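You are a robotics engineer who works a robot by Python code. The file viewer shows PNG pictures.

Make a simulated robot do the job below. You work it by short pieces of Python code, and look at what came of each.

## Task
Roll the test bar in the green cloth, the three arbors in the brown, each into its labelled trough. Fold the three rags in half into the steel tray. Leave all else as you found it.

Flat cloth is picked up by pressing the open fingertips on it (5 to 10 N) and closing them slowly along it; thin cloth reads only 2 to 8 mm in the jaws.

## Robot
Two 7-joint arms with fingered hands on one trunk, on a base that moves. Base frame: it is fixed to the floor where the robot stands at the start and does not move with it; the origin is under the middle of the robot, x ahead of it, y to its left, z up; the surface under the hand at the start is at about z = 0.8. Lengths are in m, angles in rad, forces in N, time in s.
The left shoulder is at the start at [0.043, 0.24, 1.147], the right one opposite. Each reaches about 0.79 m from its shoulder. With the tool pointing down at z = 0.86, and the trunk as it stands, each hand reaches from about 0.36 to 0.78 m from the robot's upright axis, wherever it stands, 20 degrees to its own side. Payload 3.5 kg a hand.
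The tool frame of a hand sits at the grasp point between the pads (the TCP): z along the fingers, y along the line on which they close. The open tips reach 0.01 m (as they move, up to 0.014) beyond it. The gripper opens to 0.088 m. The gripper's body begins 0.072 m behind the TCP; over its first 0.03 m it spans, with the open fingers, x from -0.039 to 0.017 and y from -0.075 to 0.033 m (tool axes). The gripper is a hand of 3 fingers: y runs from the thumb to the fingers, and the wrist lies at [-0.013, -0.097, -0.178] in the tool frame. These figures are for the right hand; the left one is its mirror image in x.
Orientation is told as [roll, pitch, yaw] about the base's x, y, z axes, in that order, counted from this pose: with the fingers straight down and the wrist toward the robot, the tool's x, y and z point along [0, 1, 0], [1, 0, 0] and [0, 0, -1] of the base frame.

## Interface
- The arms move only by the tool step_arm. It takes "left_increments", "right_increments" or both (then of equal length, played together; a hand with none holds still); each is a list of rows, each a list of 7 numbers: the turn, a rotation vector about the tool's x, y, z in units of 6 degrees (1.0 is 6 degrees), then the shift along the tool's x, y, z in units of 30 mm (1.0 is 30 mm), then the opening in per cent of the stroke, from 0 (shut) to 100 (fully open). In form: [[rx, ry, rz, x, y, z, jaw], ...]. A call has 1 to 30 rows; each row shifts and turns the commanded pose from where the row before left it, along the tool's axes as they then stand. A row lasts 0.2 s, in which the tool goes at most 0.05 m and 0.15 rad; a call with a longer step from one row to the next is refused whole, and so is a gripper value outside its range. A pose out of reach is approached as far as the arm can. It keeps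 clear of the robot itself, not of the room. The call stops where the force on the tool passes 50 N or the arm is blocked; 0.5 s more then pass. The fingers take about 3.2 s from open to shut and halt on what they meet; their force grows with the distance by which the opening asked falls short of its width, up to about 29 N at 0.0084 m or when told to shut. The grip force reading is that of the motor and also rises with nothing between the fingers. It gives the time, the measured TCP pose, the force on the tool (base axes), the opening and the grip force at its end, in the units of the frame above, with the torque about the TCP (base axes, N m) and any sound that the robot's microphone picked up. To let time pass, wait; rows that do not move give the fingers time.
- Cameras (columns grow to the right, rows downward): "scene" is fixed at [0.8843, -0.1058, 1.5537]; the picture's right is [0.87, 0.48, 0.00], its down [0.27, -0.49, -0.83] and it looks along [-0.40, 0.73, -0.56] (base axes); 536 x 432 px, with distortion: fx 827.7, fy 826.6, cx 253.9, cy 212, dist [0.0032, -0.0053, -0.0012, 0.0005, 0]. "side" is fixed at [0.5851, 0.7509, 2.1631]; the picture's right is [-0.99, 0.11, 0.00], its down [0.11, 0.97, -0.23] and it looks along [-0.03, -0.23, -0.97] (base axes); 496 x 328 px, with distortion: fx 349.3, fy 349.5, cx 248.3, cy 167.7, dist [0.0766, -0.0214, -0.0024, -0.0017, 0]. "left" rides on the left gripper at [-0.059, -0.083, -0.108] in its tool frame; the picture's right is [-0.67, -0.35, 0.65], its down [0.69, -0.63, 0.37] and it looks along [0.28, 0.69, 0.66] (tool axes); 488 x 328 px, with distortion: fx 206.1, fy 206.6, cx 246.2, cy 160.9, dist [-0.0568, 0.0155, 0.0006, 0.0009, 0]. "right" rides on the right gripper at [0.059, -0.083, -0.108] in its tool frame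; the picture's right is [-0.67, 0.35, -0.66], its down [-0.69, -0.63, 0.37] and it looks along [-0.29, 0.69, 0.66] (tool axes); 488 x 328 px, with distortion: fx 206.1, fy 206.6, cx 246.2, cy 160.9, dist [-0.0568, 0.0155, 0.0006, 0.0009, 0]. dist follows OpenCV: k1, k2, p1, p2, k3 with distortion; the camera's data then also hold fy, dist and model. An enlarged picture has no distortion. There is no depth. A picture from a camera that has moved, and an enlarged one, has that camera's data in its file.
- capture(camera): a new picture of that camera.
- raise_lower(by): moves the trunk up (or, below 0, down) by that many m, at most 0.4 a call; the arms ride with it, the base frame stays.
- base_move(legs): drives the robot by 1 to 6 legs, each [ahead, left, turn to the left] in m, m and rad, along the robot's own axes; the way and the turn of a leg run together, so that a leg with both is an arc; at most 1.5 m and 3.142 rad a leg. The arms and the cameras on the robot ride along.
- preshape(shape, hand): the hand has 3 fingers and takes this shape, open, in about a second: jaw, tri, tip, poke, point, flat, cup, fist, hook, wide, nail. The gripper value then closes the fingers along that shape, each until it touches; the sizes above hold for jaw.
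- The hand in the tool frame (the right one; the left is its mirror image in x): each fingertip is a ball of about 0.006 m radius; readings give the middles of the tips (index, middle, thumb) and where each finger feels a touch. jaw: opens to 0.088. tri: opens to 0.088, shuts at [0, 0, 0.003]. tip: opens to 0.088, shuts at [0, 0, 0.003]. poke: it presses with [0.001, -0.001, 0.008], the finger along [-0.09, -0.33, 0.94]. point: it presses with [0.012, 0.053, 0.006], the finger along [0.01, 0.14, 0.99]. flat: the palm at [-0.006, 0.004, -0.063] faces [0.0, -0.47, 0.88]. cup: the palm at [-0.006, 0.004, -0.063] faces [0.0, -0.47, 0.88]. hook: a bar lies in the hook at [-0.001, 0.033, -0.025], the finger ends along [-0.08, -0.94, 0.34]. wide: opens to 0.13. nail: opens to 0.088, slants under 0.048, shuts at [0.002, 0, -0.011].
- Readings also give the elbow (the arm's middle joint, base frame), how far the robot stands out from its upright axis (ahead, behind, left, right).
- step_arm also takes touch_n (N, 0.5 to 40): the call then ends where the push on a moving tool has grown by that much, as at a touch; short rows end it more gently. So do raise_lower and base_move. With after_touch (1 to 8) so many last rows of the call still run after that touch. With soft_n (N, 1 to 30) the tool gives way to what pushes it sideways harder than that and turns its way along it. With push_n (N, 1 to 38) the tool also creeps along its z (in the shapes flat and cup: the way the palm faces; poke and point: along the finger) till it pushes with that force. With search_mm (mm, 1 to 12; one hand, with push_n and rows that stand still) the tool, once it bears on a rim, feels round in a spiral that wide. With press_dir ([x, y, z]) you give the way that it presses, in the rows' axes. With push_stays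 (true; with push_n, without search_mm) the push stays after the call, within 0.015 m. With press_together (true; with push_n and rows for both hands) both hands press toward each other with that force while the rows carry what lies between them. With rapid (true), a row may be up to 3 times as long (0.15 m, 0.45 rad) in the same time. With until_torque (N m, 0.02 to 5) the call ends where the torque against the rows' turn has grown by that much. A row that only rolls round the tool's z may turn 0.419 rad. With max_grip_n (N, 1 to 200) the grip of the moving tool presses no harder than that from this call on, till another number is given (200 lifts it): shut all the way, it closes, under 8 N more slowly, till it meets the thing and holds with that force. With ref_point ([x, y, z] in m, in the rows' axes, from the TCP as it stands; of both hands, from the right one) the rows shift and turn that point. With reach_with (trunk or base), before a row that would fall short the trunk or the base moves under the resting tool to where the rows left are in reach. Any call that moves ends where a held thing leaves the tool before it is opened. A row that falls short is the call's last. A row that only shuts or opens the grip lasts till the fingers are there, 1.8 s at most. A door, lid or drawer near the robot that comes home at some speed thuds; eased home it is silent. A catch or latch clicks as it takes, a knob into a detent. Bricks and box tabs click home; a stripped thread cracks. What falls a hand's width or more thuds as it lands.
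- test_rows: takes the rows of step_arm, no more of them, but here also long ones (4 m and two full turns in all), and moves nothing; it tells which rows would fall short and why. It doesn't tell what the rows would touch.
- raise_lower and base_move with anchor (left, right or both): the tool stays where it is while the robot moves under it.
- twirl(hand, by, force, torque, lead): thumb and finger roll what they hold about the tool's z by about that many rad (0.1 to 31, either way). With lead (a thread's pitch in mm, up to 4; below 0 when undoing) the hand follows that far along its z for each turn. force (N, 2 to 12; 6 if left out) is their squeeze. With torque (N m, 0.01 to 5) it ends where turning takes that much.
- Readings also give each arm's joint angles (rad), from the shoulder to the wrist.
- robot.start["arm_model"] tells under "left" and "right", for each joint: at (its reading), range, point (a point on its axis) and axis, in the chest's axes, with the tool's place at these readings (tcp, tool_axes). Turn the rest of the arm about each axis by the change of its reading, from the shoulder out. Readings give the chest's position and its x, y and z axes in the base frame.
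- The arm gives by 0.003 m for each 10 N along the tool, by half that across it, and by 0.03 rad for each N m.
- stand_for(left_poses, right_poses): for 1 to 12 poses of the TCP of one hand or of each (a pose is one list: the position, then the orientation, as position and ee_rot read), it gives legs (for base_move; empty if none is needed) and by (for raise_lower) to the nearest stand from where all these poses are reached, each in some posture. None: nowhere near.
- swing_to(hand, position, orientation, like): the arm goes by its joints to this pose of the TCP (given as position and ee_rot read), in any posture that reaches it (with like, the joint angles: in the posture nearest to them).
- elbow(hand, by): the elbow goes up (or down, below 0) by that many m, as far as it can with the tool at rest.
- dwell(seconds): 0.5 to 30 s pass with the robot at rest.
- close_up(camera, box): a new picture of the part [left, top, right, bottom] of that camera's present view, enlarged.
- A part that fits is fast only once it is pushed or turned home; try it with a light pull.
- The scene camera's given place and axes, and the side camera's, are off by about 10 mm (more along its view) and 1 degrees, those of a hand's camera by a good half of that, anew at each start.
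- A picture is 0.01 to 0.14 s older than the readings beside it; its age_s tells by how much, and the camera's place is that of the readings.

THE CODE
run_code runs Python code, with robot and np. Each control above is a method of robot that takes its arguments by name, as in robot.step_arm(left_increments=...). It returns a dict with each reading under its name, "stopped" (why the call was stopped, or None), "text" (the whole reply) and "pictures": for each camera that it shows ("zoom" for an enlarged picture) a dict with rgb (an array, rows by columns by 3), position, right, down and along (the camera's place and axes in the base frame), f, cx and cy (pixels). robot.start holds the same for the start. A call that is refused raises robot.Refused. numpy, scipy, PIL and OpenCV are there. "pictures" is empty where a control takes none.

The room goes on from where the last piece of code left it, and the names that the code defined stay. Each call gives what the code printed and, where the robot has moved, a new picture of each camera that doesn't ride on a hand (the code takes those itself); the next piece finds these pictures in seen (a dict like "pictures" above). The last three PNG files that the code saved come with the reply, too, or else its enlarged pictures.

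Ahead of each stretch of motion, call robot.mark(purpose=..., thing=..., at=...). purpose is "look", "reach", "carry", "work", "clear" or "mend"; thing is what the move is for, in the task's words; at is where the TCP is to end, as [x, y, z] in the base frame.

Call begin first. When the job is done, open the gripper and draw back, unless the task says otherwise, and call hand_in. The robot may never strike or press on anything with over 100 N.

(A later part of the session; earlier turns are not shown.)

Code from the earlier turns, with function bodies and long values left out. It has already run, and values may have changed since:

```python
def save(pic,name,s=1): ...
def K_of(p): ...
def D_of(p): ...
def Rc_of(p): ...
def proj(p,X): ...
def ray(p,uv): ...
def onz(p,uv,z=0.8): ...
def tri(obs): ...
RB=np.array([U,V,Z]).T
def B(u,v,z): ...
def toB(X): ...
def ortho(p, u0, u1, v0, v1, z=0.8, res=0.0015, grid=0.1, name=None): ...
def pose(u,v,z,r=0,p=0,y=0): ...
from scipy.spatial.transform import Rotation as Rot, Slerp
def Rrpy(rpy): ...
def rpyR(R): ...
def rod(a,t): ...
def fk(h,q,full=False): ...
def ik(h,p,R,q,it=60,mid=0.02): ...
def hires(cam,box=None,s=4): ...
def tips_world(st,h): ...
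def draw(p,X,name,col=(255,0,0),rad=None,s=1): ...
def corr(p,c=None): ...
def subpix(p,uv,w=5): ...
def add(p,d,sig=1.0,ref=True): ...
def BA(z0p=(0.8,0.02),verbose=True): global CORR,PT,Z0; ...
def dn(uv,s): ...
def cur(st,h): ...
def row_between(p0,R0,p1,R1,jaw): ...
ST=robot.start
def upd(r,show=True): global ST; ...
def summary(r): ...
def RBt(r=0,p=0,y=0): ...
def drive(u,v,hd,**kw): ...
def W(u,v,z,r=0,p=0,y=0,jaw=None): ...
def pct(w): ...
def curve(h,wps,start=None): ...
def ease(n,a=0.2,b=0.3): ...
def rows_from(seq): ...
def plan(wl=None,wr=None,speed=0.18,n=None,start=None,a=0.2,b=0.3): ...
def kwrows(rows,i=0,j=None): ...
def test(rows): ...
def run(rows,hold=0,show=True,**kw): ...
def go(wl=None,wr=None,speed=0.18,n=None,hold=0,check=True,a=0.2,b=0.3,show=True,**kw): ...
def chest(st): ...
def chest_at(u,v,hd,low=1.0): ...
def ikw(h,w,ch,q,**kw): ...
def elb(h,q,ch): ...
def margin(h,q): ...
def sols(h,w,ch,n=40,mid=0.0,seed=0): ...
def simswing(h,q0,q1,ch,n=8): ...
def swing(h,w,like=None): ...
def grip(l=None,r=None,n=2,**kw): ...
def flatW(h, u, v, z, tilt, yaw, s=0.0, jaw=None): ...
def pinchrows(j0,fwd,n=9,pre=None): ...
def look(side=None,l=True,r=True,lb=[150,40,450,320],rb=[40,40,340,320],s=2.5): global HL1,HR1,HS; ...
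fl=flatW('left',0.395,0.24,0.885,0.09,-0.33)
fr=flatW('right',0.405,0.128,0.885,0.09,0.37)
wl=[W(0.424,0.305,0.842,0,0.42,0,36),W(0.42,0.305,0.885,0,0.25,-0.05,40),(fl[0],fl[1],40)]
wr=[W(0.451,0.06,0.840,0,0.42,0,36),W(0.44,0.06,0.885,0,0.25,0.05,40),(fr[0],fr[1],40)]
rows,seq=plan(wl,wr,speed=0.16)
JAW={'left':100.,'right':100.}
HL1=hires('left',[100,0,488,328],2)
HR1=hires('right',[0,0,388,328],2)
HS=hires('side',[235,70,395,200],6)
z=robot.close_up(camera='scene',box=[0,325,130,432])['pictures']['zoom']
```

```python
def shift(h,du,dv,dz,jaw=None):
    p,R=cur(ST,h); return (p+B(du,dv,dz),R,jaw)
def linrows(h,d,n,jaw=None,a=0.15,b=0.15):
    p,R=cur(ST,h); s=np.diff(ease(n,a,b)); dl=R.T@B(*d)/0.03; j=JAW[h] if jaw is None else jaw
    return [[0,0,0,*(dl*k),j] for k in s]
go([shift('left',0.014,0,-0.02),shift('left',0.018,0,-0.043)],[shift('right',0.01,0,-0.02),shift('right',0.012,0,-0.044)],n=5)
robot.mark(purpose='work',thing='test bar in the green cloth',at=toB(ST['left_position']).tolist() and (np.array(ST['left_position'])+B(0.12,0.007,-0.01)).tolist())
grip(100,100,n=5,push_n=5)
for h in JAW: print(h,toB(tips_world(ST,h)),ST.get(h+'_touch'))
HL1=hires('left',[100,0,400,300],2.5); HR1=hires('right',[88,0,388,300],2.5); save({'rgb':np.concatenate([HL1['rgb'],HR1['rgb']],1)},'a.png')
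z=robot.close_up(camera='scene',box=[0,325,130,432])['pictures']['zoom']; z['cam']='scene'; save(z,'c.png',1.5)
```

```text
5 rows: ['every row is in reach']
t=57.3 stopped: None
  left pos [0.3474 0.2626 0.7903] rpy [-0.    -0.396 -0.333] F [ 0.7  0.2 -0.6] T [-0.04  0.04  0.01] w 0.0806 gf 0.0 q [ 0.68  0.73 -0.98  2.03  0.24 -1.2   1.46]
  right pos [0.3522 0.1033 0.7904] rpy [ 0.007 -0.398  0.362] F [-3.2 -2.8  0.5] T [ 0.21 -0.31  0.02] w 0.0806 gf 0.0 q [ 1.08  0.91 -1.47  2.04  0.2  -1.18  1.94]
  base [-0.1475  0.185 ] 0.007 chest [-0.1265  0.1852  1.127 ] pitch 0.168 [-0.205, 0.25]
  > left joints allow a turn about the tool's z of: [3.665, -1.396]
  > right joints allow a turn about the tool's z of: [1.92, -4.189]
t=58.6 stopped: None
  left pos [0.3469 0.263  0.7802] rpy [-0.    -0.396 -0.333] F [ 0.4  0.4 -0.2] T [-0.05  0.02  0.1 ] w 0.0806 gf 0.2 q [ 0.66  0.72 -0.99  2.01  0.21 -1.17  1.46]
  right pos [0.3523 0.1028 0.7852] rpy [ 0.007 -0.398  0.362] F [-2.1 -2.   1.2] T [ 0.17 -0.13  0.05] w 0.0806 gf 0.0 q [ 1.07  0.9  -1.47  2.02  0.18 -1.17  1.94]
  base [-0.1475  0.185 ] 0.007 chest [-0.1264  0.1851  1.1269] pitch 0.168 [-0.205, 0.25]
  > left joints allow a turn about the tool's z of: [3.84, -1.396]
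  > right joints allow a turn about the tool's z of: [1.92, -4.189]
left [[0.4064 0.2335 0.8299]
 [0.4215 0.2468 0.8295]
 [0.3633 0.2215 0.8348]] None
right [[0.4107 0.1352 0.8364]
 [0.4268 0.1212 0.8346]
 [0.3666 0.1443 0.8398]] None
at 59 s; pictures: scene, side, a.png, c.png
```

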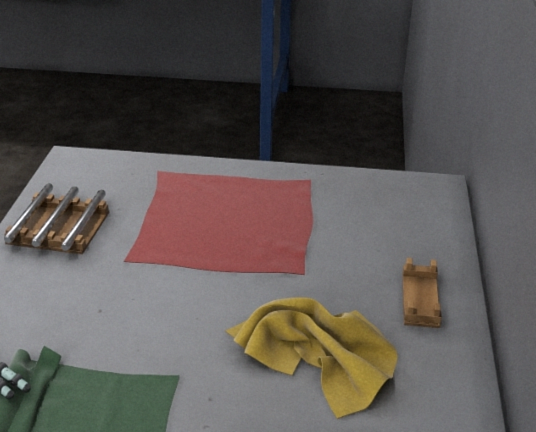

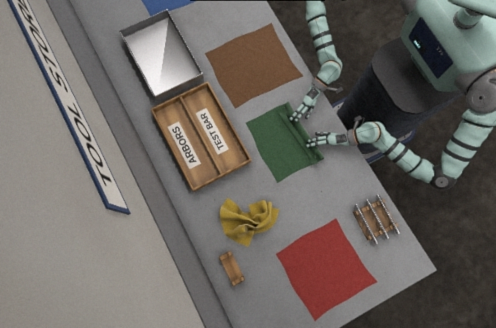

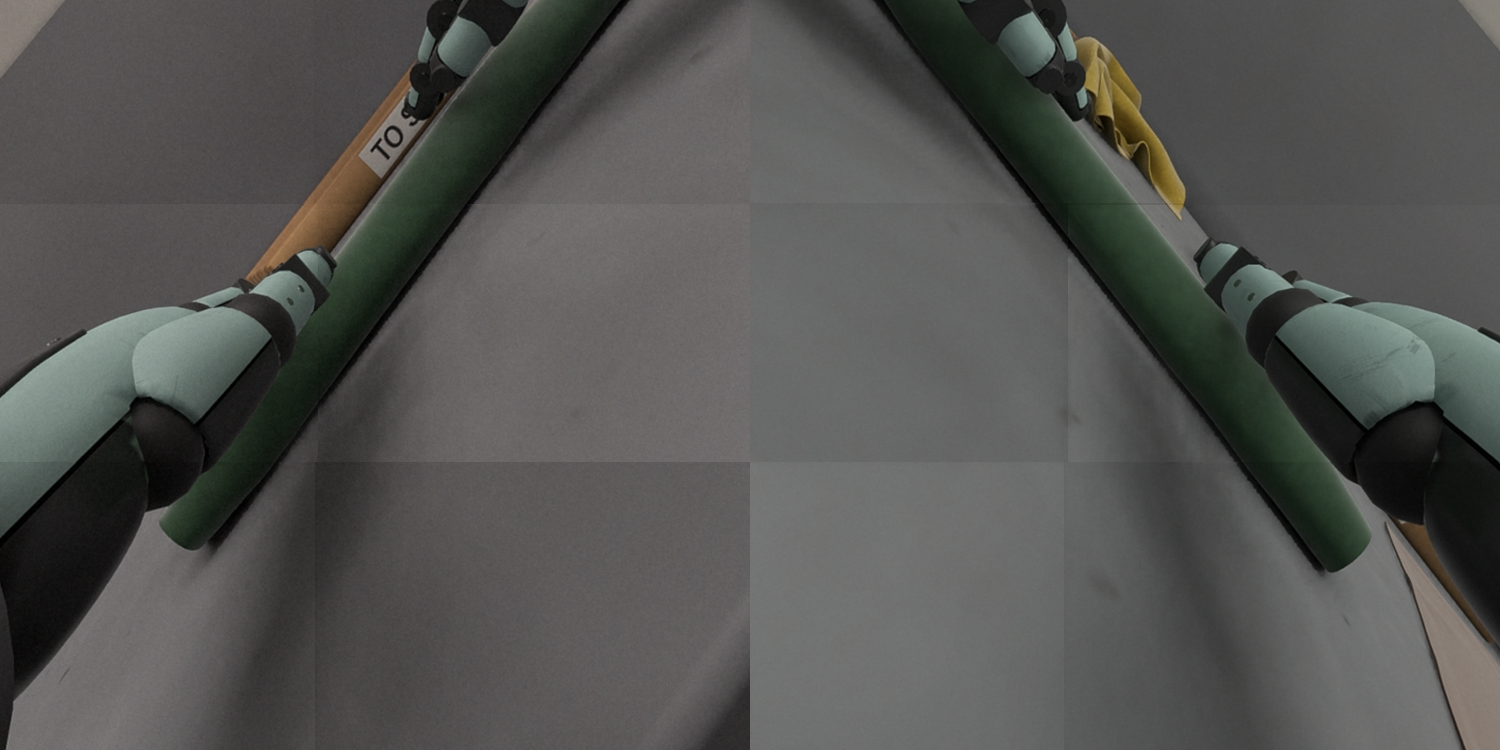

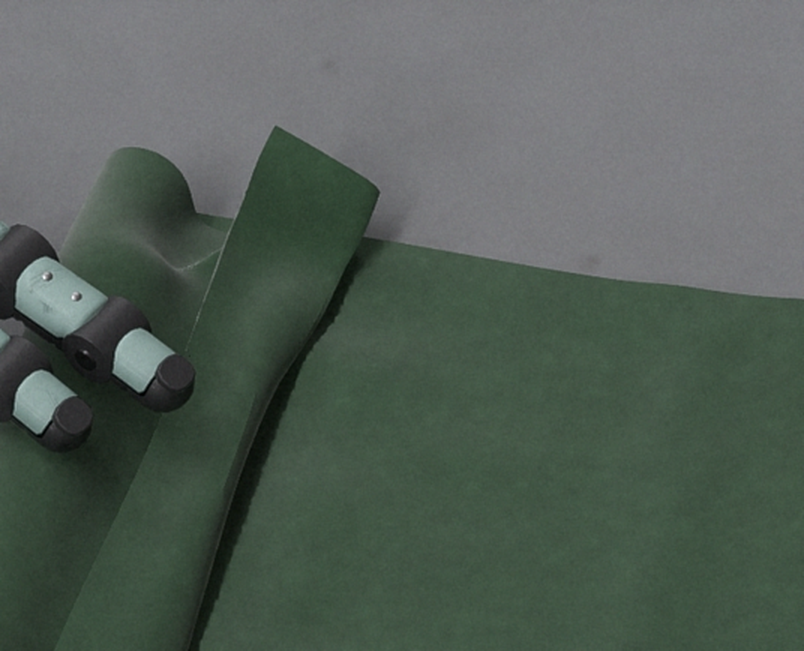

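```python
grip(100,100,n=6,push_n=6)
for h in JAW: print(h,toB(tips_world(ST,h)),ST.get(h+'_touch'),ST[h+'_fingertips'],ST[h+'_mean force'])
HL1=hires('left',[180,0,340,160],4.5); HR1=hires('right',[150,0,310,160],4.5); save({'rgb':np.concatenate([HL1['rgb'],HR1['rgb']],1)},'a.png')
z=robot.close_up(camera='scene',box=[0,325,130,432])['pictures']['zoom']; z['cam']='scene'; save(z,'c.png',1.5)
```

```text
t=60.3 stopped: None
  left pos [0.3462 0.2633 0.7745] rpy [-0.004 -0.405 -0.331] F [0.6 2.2 3.6] T [-0.37 -0.46  0.02] w 0.0 gf 0.0 q [ 0.65  0.72 -0.99  1.99  0.17 -1.14  1.46]
  right pos [0.3509 0.103  0.7797] rpy [ 0.007 -0.398  0.362] F [-1.6 -3.8  1.4] T [ 0.4  -0.24  0.25] w 0.0 gf 0.1 q [ 1.06  0.9  -1.47  2.01  0.16 -1.16  1.94]
  base [-0.1474  0.1849] 0.007 chest [-0.1271  0.1852  1.127 ] pitch 0.168 [-0.205, 0.25]
  > left joints allow a turn about the tool's z of: [3.84, -1.222]
  > right joints allow a turn about the tool's z of: [1.92, -4.189]
left [[0.4067 0.2318 0.8294]
 [0.4205 0.2474 0.8244]
 [0.3623 0.2221 0.8294]] None [[-0.0102, 0.0836, -0.0238], [0.0091, 0.089, -0.0162], [-0.0339, 0.0479, -0.0391]] [0.05, 1.33, 1.78]
right [[0.4097 0.1357 0.8313]
 [0.4254 0.1214 0.8291]
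 [0.3652 0.1445 0.8343]] None [[0.0099, 0.0814, -0.0217], [-0.009, 0.0894, -0.0161], [0.0341, 0.047, -0.0392]] [-0.54, -3.27, 1.61]
at 61 s; pictures: scene, side, a.png, c.png
```

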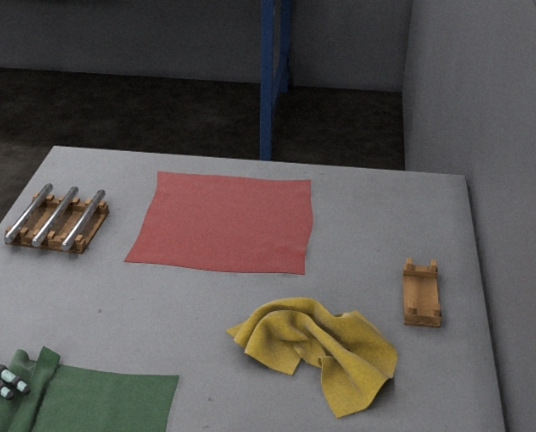

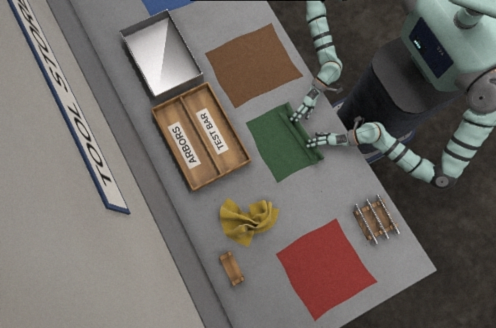

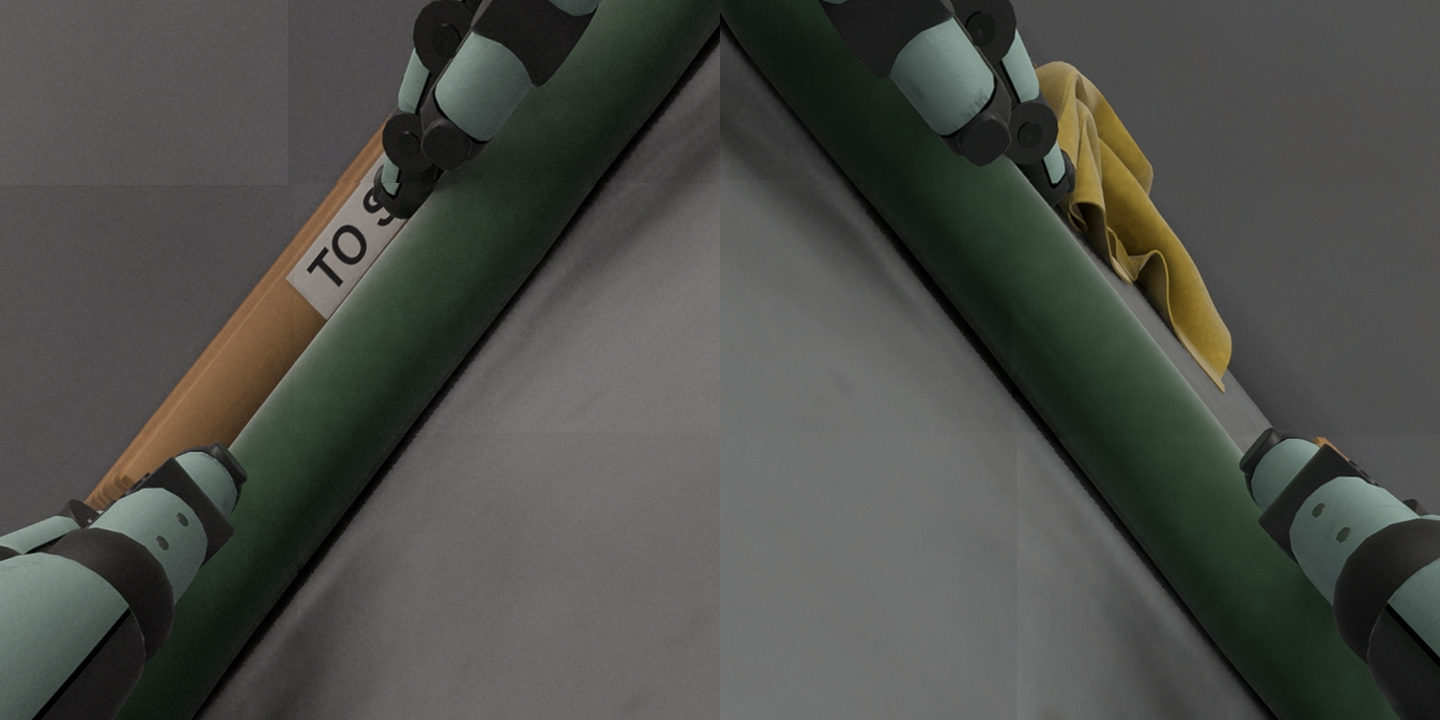

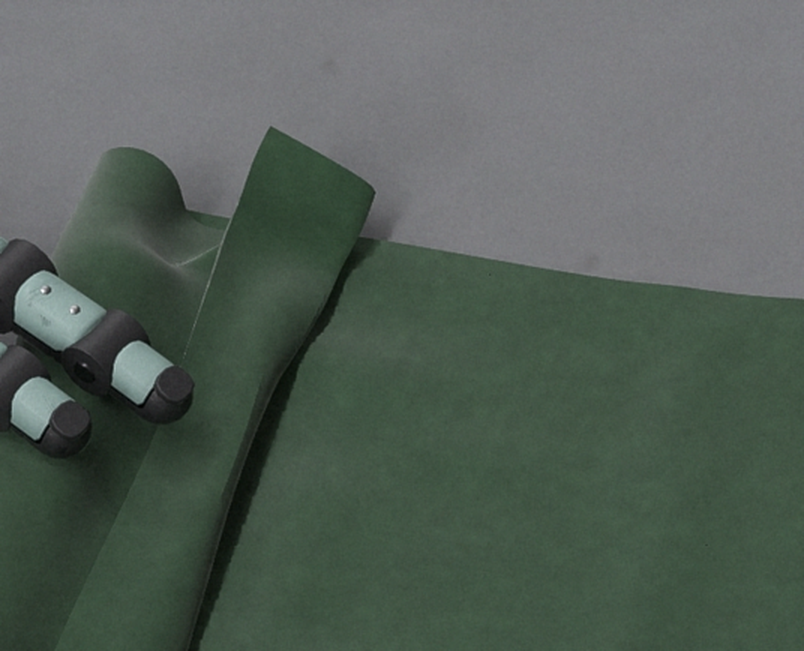

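```python
print('cam z',HL1['position'][2],HR1['position'][2])
def stroke(d,n,yaw=0.05,push=6,slope=0.08,hands=('left','right'),a=0.15,b=0.15):
    rows={h:linrows(h,(2*d*np.cos(yaw),2*d*np.sin(yaw),-d*slope),n,100,a,b) for h in hands}
    r=run(rows,push_n=push) if push else run(rows)
    for h in hands: print(h,toB(tips_world(ST,h)).round(4).tolist(),ST.get(h+'_touch'))
def look2(side=[235,70,375,200]):
    global HS,HL1,HR1
    HL1=hires('left',[100,0,400,300],2.5); HR1=hires('right',[88,0,388,300],2.5); save({'rgb':np.concatenate([HL1['rgb'],HR1['rgb']],1)},'a.png')
    HS=hires('side',side,6); ortho(corr(HS),0.3,0.68,-0.02,0.40,z=0.82,res=0.0005,grid=0.05,name='b.png')
    z=robot.close_up(camera='scene',box=[0,290,190,432])['pictures']['zoom']; z['cam']='scene'; save(z,'c.png',1.7)
    print('cam z',HL1['position'][2],HR1['position'][2])
stroke(0.028,9); look2()
```

```text
cam z 0.8418 0.8474
t=63.0 stopped: None
  left pos [0.3998 0.2659 0.7706] rpy [-0.005 -0.405 -0.334] F [-1.6  1.3  3.6] T [-0.45 -0.3  -0.14] w 0.0806 gf 0.0 q [ 0.75  0.69 -0.98  1.8   0.22 -0.99  1.39]
  right pos [0.4062 0.1064 0.7709] rpy [ 0.009 -0.405  0.364] F [-4.2 -1.5  4.5] T [ 0.26 -0.37 -0.13] w 0.0 gf 0.0 q [ 1.11  0.83 -1.45  1.78  0.15 -0.97  1.88]
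  base [-0.1475  0.1849] 0.006 chest [-0.1282  0.1852  1.127 ] pitch 0.167 [-0.205, 0.25]
  > right_touch: [-, -, [0.0332, 0.05, -0.0337]]
  > left joints allow a turn about the tool's z of: [5.411, -1.571]
  > right joints allow a turn about the tool's z of: [2.094, -5.411]
left [[0.4583, 0.2352, 0.8204], [0.4741, 0.2499, 0.8205], [0.4156, 0.2243, 0.8272]] None
right [[0.4652, 0.1375, 0.8221], [0.4803, 0.1248, 0.8208], [0.4201, 0.1484, 0.8266]] [None, None, [0.0332, 0.05, -0.0337]]
cam z 0.8374 0.8382
at 63 s; pictures: scene, side, a.png, b.png, c.png
```

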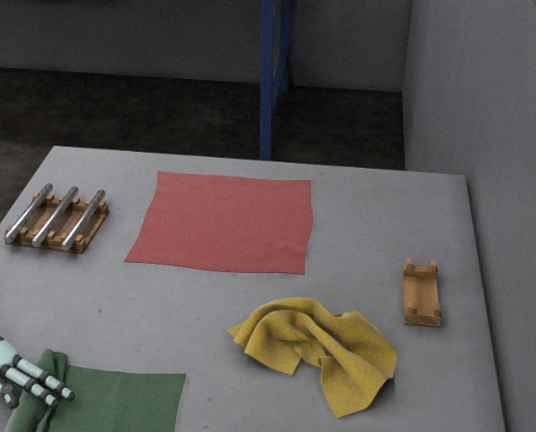

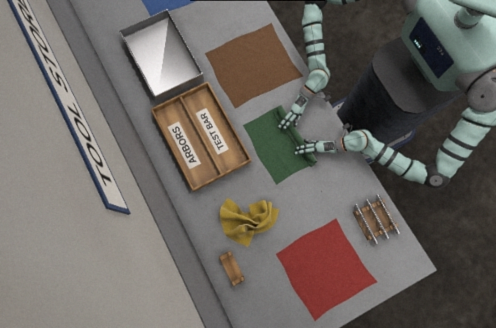

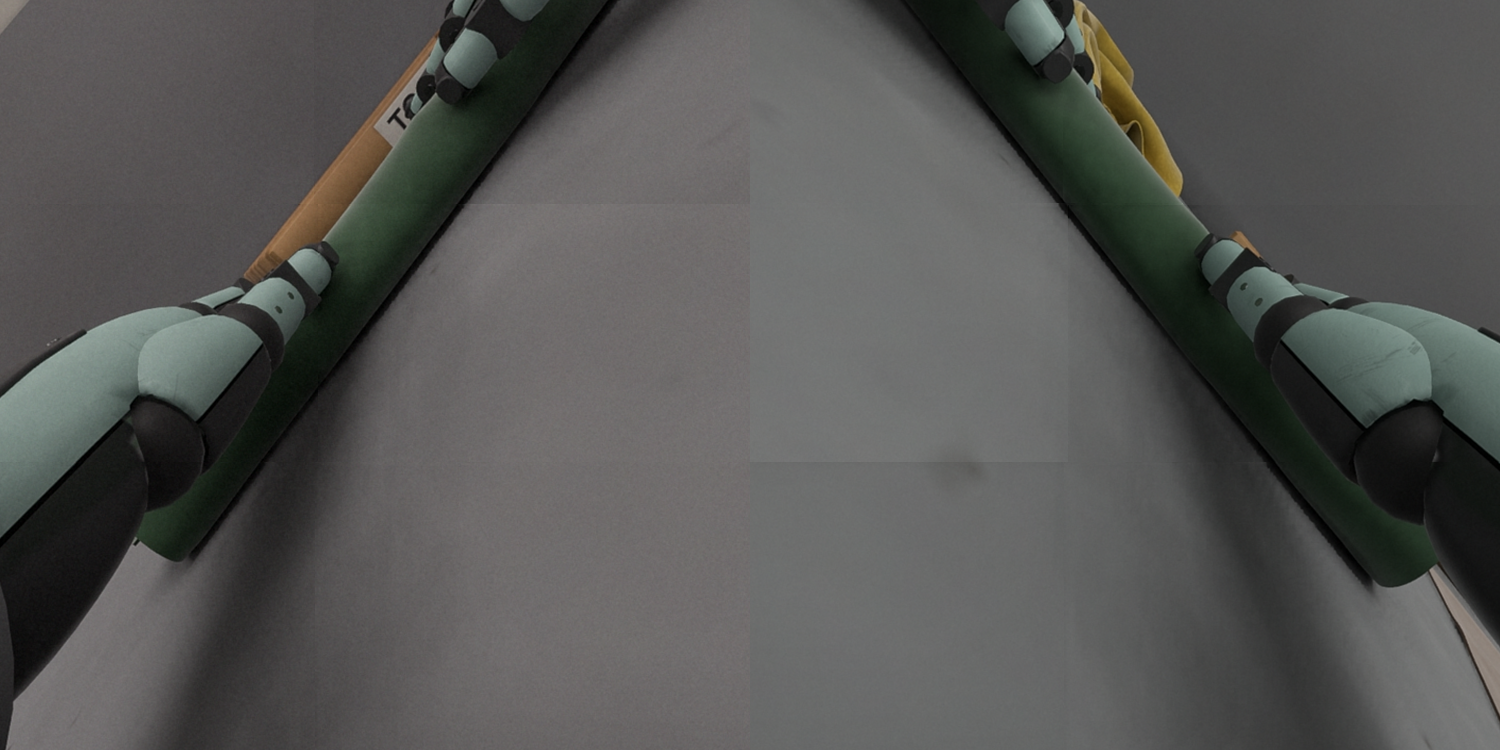

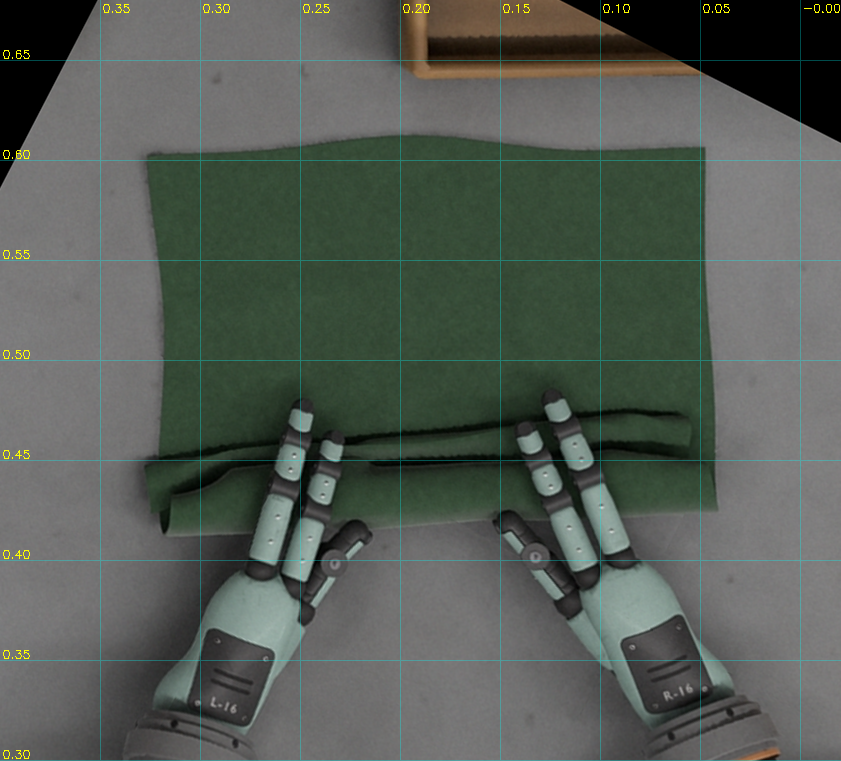

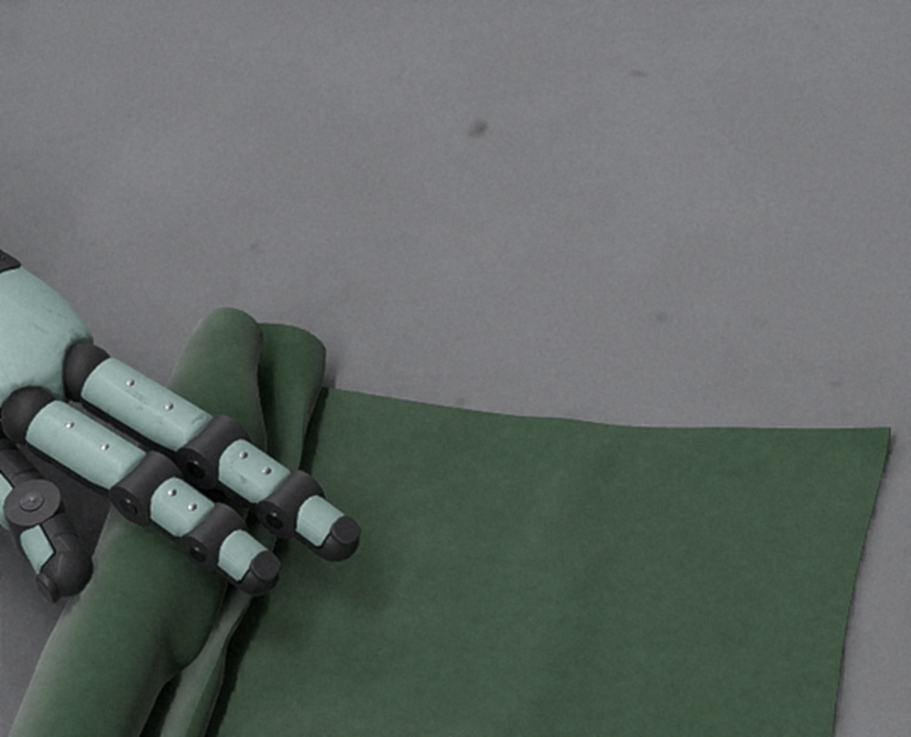

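```python
def Rflat(tilt,yaw,roll): return RB@Rot.from_euler('z',yaw).as_matrix()@Rot.from_euler('y',tilt).as_matrix()@Rot.from_euler('x',roll).as_matrix()@Rrpy([0,-0.49,0])
def midW(h,u,v,z,tilt=0.07,yaw=0.3,roll=0.45,y0=0.05):
    s=1 if h=='left' else -1
    R=Rflat(tilt,y0-s*yaw,-s*roll); c=np.array([s*0.009,0.089,-0.0162])
    return (B(u,v,z)-R@c,R,100)
def blend(w0,w1,t,dz=0):
    R=Slerp([0,1],Rot.from_matrix([w0[1],w1[1]]))([t]).as_matrix()[0]; return (w0[0]+(w1[0]-w0[0])*t+np.array([0,0,dz]),R,w1[2])
def tipblend(h,w1,t,z):
    s=1 if h=='left' else -1; c=np.array([s*0.009,0.089,-0.0162]); p,R=cur(ST,h)
    w=blend((p+R@c,R,100),(w1[0]+w1[1]@c,w1[1],100),t); q=w[0].copy(); q[2]=z
    return (q-w[1]@c,w[1],100)
def restroke(ul,ur_,vl,vr,ztop,zc,n=10,**kw):
    ws={}
    for h,u,v in (('left',ul,vl),('right',ur_,vr)):
        w=midW(h,u,v,zc,**kw); ws[h]=[tipblend(h,w,0.0,ztop-0.006),tipblend(h,w,0.45,ztop+0.003),tipblend(h,w,0.93,ztop),w]
    return plan(ws['left'],ws['right'],n=n)
rows,seq=restroke(0.438,0.443,0.24,0.134,0.852,0.838)
test(rows)
# whole next stroke too
rr={h:rows[h]+[row_between(seq[h][-1][0],seq[h][-1][1],seq[h][-1][0]+B(0.19,0.01,-0.01),seq[h][-1][1],100)] for h in rows}; test(rr)
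for h in seq:
    p,R,_=seq[h][-1]; s=1 if h=='left' else -1
    print(h,[toB(p+R@np.array([s*x,y,z])).round(3).tolist() for x,y,z in [(0.009,0.089,-0.0162),(-0.0103,0.0812,-0.0203),(-0.034,0.048,-0.039),(-0.059,-0.083,-0.108),(0.0127,-0.0637,-0.1339),(0.0127,-0.097,-0.178)]])
```

```text
10 rows: ['every row is in reach']
11 rows: ['every row is in reach']
left [[0.438, 0.24, 0.838], [0.426, 0.225, 0.847], [0.384, 0.214, 0.861], [0.236, 0.228, 0.881], [0.26, 0.303, 0.878], [0.216, 0.325, 0.903]]
right [[0.443, 0.134, 0.838], [0.429, 0.148, 0.847], [0.387, 0.154, 0.861], [0.241, 0.126, 0.881], [0.273, 0.053, 0.878], [0.23, 0.027, 0.903]]
at 63 s; pictures: scene, side
```

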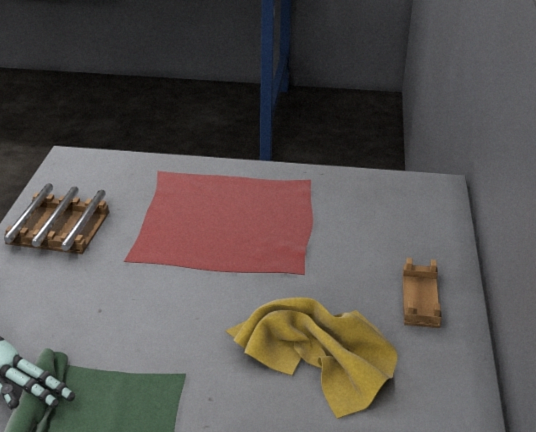

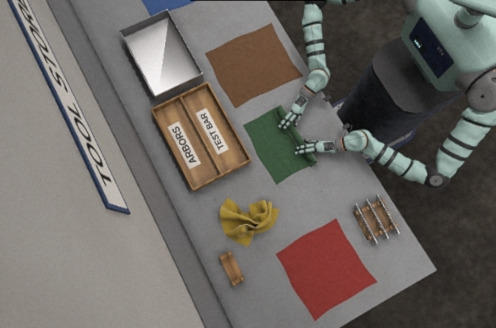

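```python
rows,seq=restroke(0.438,0.443,0.24,0.134,0.852,0.838,tilt=0.04)
robot.mark(purpose='work',thing='test bar in the green cloth',at=seq['left'][-1][0].tolist())
run(rows)
for h in JAW: print(h,toB(tips_world(ST,h)).round(4).tolist())
look2()
```

```text
t=65.9 stopped: None
  left pos [0.3615 0.2259 0.7915] rpy [-0.483 -0.394 -0.022] F [ 1.   1.7 -2.4] T [-0.22 -0.17 -0.19] w 0.0 gf 0.0 q [ 0.55  0.6  -0.84  1.92  0.13 -0.92  1.64]
  right pos [0.3641 0.1386 0.7914] rpy [ 0.48  -0.391  0.132] F [-3.5 -3.2  0.4] T [ 0.22 -0.26  0.07] w 0.0 gf 0.0 q [ 0.91  0.86 -1.27  1.92  0.01 -0.83  2.13]
  base [-0.1474  0.1849] 0.007 chest [-0.1264  0.1851  1.1265] pitch 0.169 [-0.205, 0.25]
  > left joints allow a turn about the tool's z of: [5.411, -1.222]
  > right joints allow a turn about the tool's z of: [1.745, -5.236]
left [[0.4283, 0.2248, 0.8433], [0.4401, 0.2398, 0.835], [0.3848, 0.214, 0.8568]]
right [[0.43, 0.1468, 0.8433], [0.4443, 0.1337, 0.8348], [0.3861, 0.1536, 0.8566]]
cam z 0.8731 0.8734
at 66 s; pictures: scene, side, a.png, b.png, c.png
```

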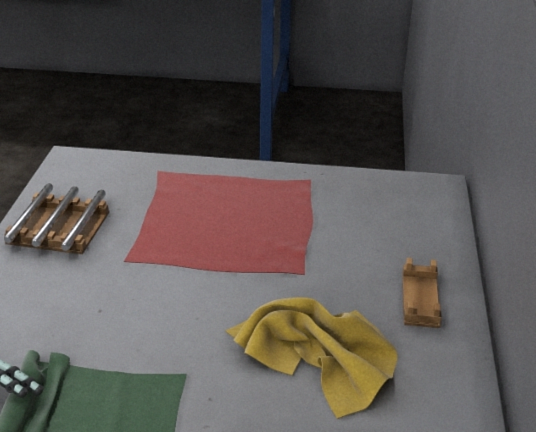

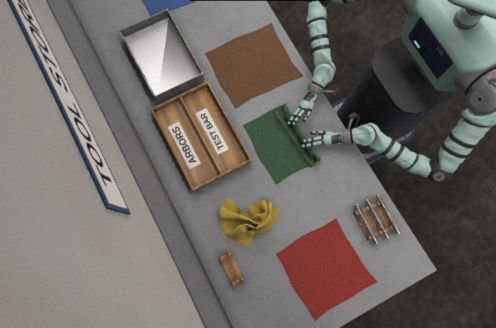

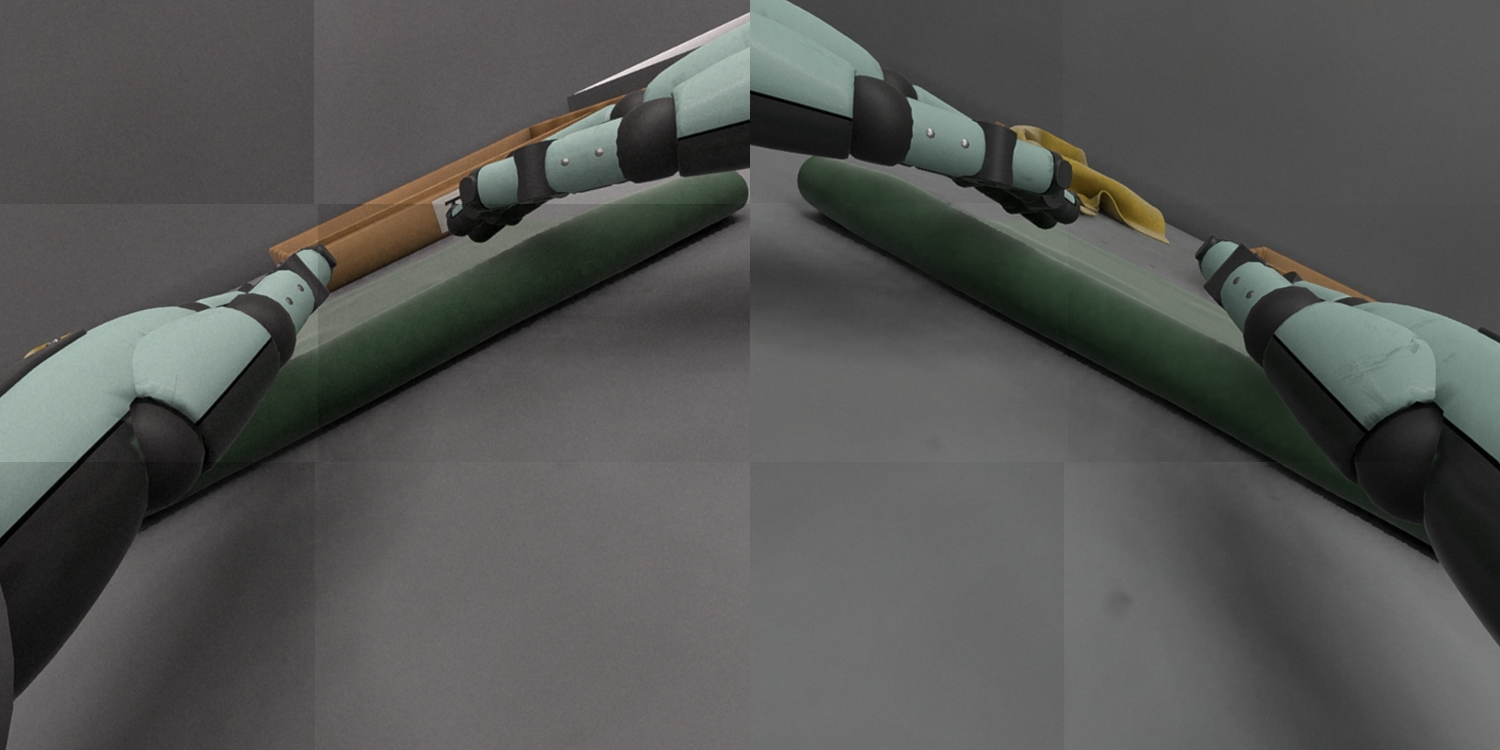

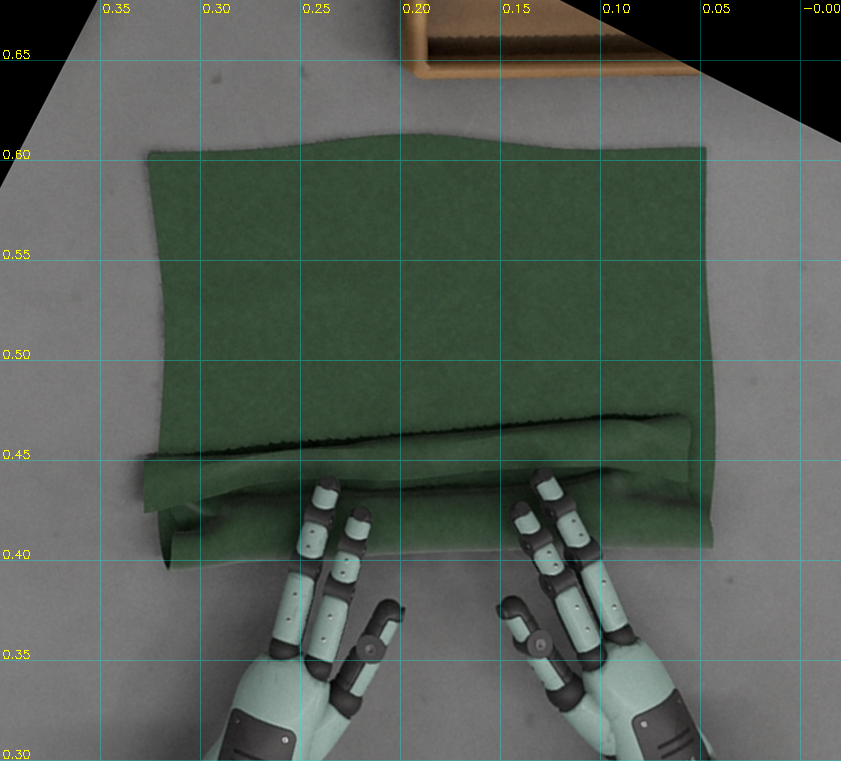

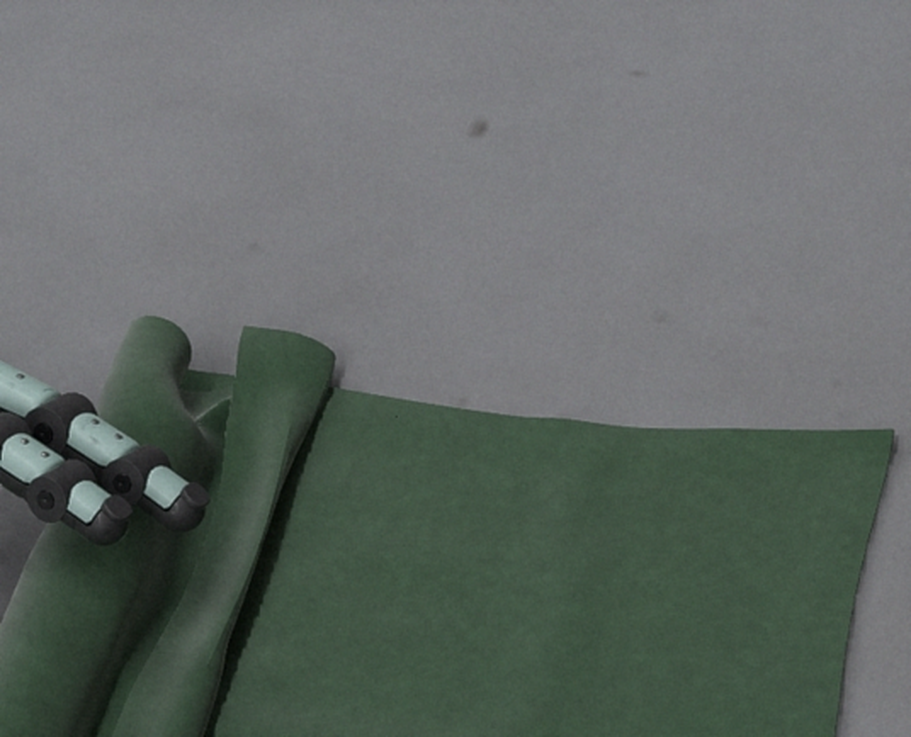

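```python
rows={h:linrows(h,(-0.013,0,-0.006),3,100)+[[0,0,0,0,0,0,100]]*4 for h in JAW}
run({h:rows[h][:3] for h in rows},show=False)
grip(100,100,n=4,push_n=6)
for h in JAW: print(h,toB(tips_world(ST,h)).round(4).tolist(),ST[h+'_fingertips'][1])
stroke(0.045,14,slope=0.2,b=0.1); look2()
```

```text
t=68.3 stopped: None
  left pos [0.3473 0.224  0.7813] rpy [-0.482 -0.401 -0.024] F [1.6 0.5 2.9] T [ 0.04 -0.01 -0.13] w 0.0 gf 0.1 q [ 0.5   0.58 -0.84  1.93  0.07 -0.92  1.64]
  right pos [0.3503 0.1403 0.7827] rpy [ 0.478 -0.398  0.132] F [-2.7 -2.4  2.5] T [ 0.28 -0.5  -0.03] w 0.0 gf 0.1 q [ 0.86  0.85 -1.27  1.93 -0.04 -0.85  2.13]
  base [-0.1474  0.1849] 0.006 chest [-0.1273  0.185   1.1266] pitch 0.168 [-0.205, 0.25]
  > left joints allow a turn about the tool's z of: [5.411, -1.047]
  > right joints allow a turn about the tool's z of: [1.745, -5.236]
left [[0.4138, 0.2227, 0.8336], [0.4258, 0.2379, 0.8282], [0.3701, 0.212, 0.8467]] [0.0081, 0.0902, -0.0186]
right [[0.4159, 0.1485, 0.8351], [0.4312, 0.1339, 0.8301], [0.3718, 0.1553, 0.848]] [-0.0092, 0.0915, -0.0193]
t=71.6 stopped: None
  left pos [0.4375 0.2293 0.7767] rpy [-0.471 -0.405 -0.031] F [ 1.3 -1.7  8.4] T [ 0.26 -0.13 -0.09] w 0.0 gf 0.1 q [ 0.72  0.55 -0.84  1.59  0.16 -0.71  1.55]
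  right pos [0.4399 0.1464 0.7755] rpy [ 0.471 -0.403  0.137] F [-1.5 -1.4 11.7] T [-0.23 -0.53  0.08] w 0.0 gf 0.0 q [ 1.    0.73 -1.26  1.56 -0.01 -0.59  2.04]
  base [-0.1474  0.1849] 0.007 chest [-0.1289  0.185   1.1266] pitch 0.166 [-0.205, 0.25]
  > left_touch: [-, [0.0102, 0.0361, -0.0492], -]
  > right_touch: [-, [-0.0121, 0.0357, -0.052], -]
  > left joints allow a turn about the tool's z of: [5.411, -1.571]
  > right joints allow a turn about the tool's z of: [2.094, -2.443]
left [[0.5037, 0.2273, 0.8292], [0.5142, 0.2416, 0.8171], [0.46, 0.2166, 0.8421]] [None, [0.0102, 0.0361, -0.0492], None]
right [[0.5051, 0.155, 0.8282], [0.5182, 0.1426, 0.8156], [0.461, 0.1618, 0.8408]] [None, [-0.0121, 0.0357, -0.052], None]
cam z 0.855 0.8556
at 72 s; pictures: scene, side, a.png, b.png, c.png
```

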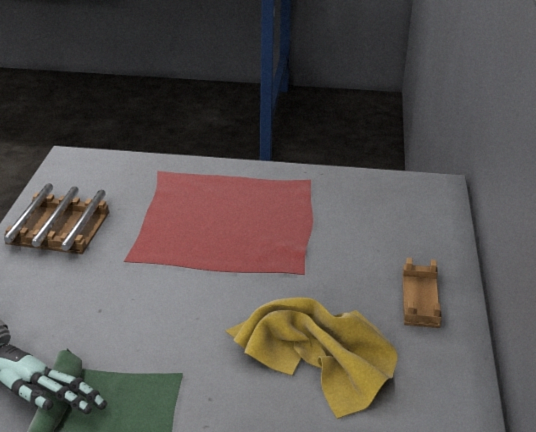

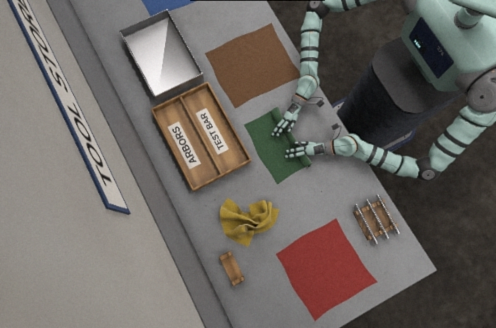

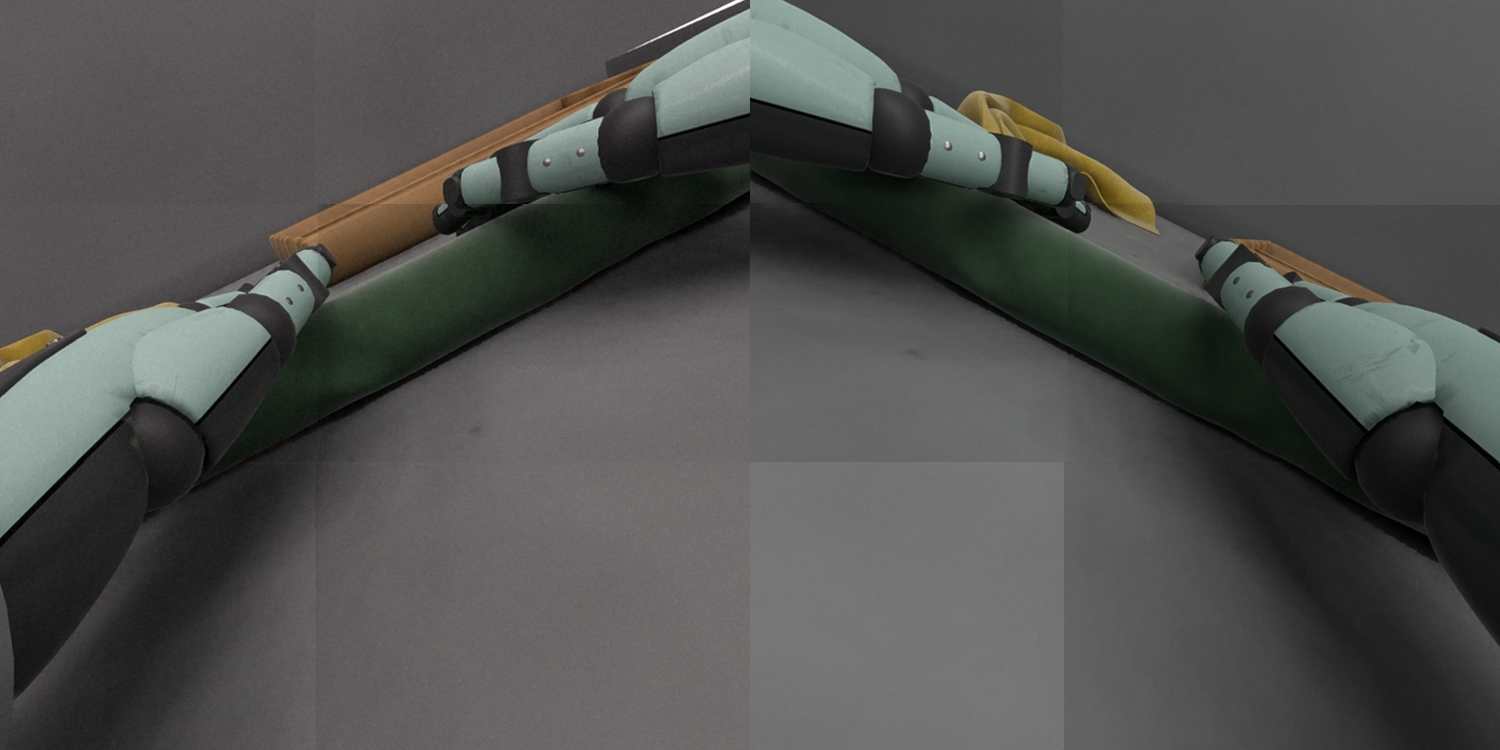

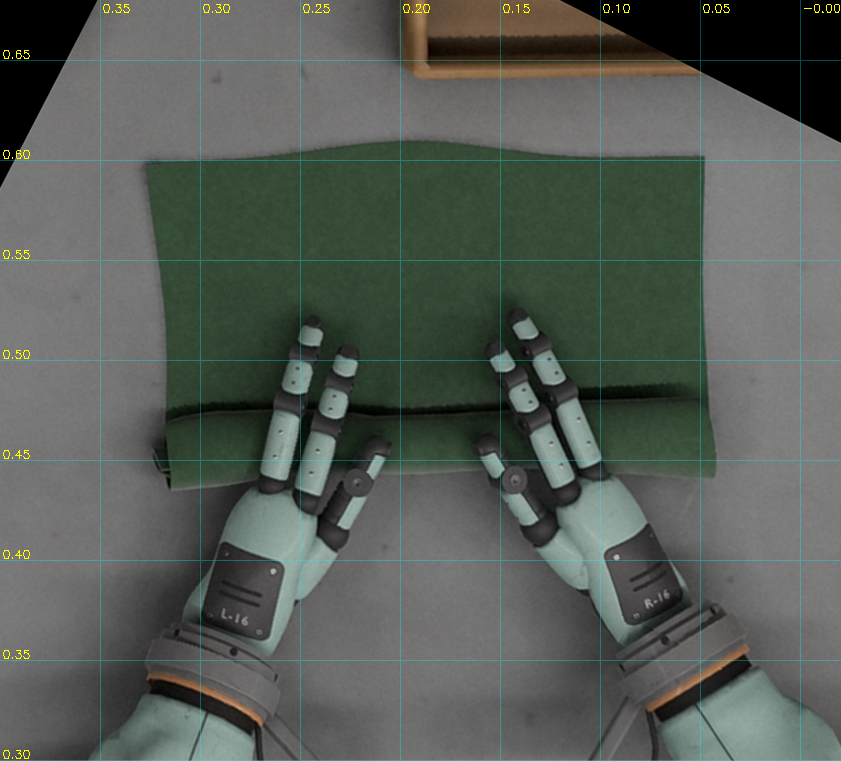

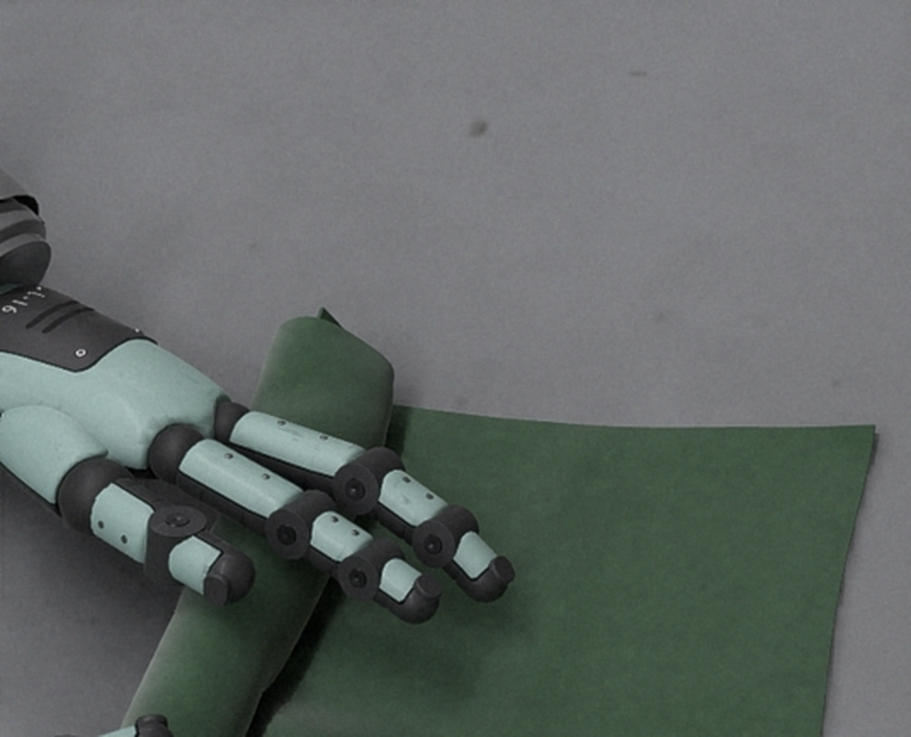

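```python
stroke(0.025,8,slope=-0.12,push=5,a=0.1); look2()
```

```text
t=74.6 stopped: None
  left pos [0.4855 0.2312 0.7758] rpy [-0.468 -0.401 -0.027] F [-1.7  2.8 11.6] T [ 0.23 -0.09 -0.16] w 0.0 gf 0.0 q [ 0.84  0.51 -0.87  1.36  0.22 -0.58  1.49]
  right pos [0.4881 0.1489 0.7762] rpy [ 0.473 -0.396  0.133] F [-4.5 -3.6 10.2] T [-0.13 -0.43 -0.17] w 0.0 gf 0.0 q [ 1.1   0.64 -1.29  1.32  0.02 -0.43  1.99]
  base [-0.1475  0.185 ] 0.007 chest [-0.1303  0.1852  1.1268] pitch 0.165 [-0.205, 0.25]
  > left joints allow a turn about the tool's z of: [1.571, -2.269]
  > right joints allow a turn about the tool's z of: [2.269, -1.222]
left [[0.5519, 0.2294, 0.8281], [0.5635, 0.2451, 0.8204], [0.5083, 0.2184, 0.8411]] None
right [[0.5537, 0.1573, 0.8285], [0.5684, 0.1435, 0.8215], [0.5097, 0.1641, 0.8414]] None
cam z 0.8566 0.8575
at 75 s; pictures: scene, side, a.png, b.png, c.png
```

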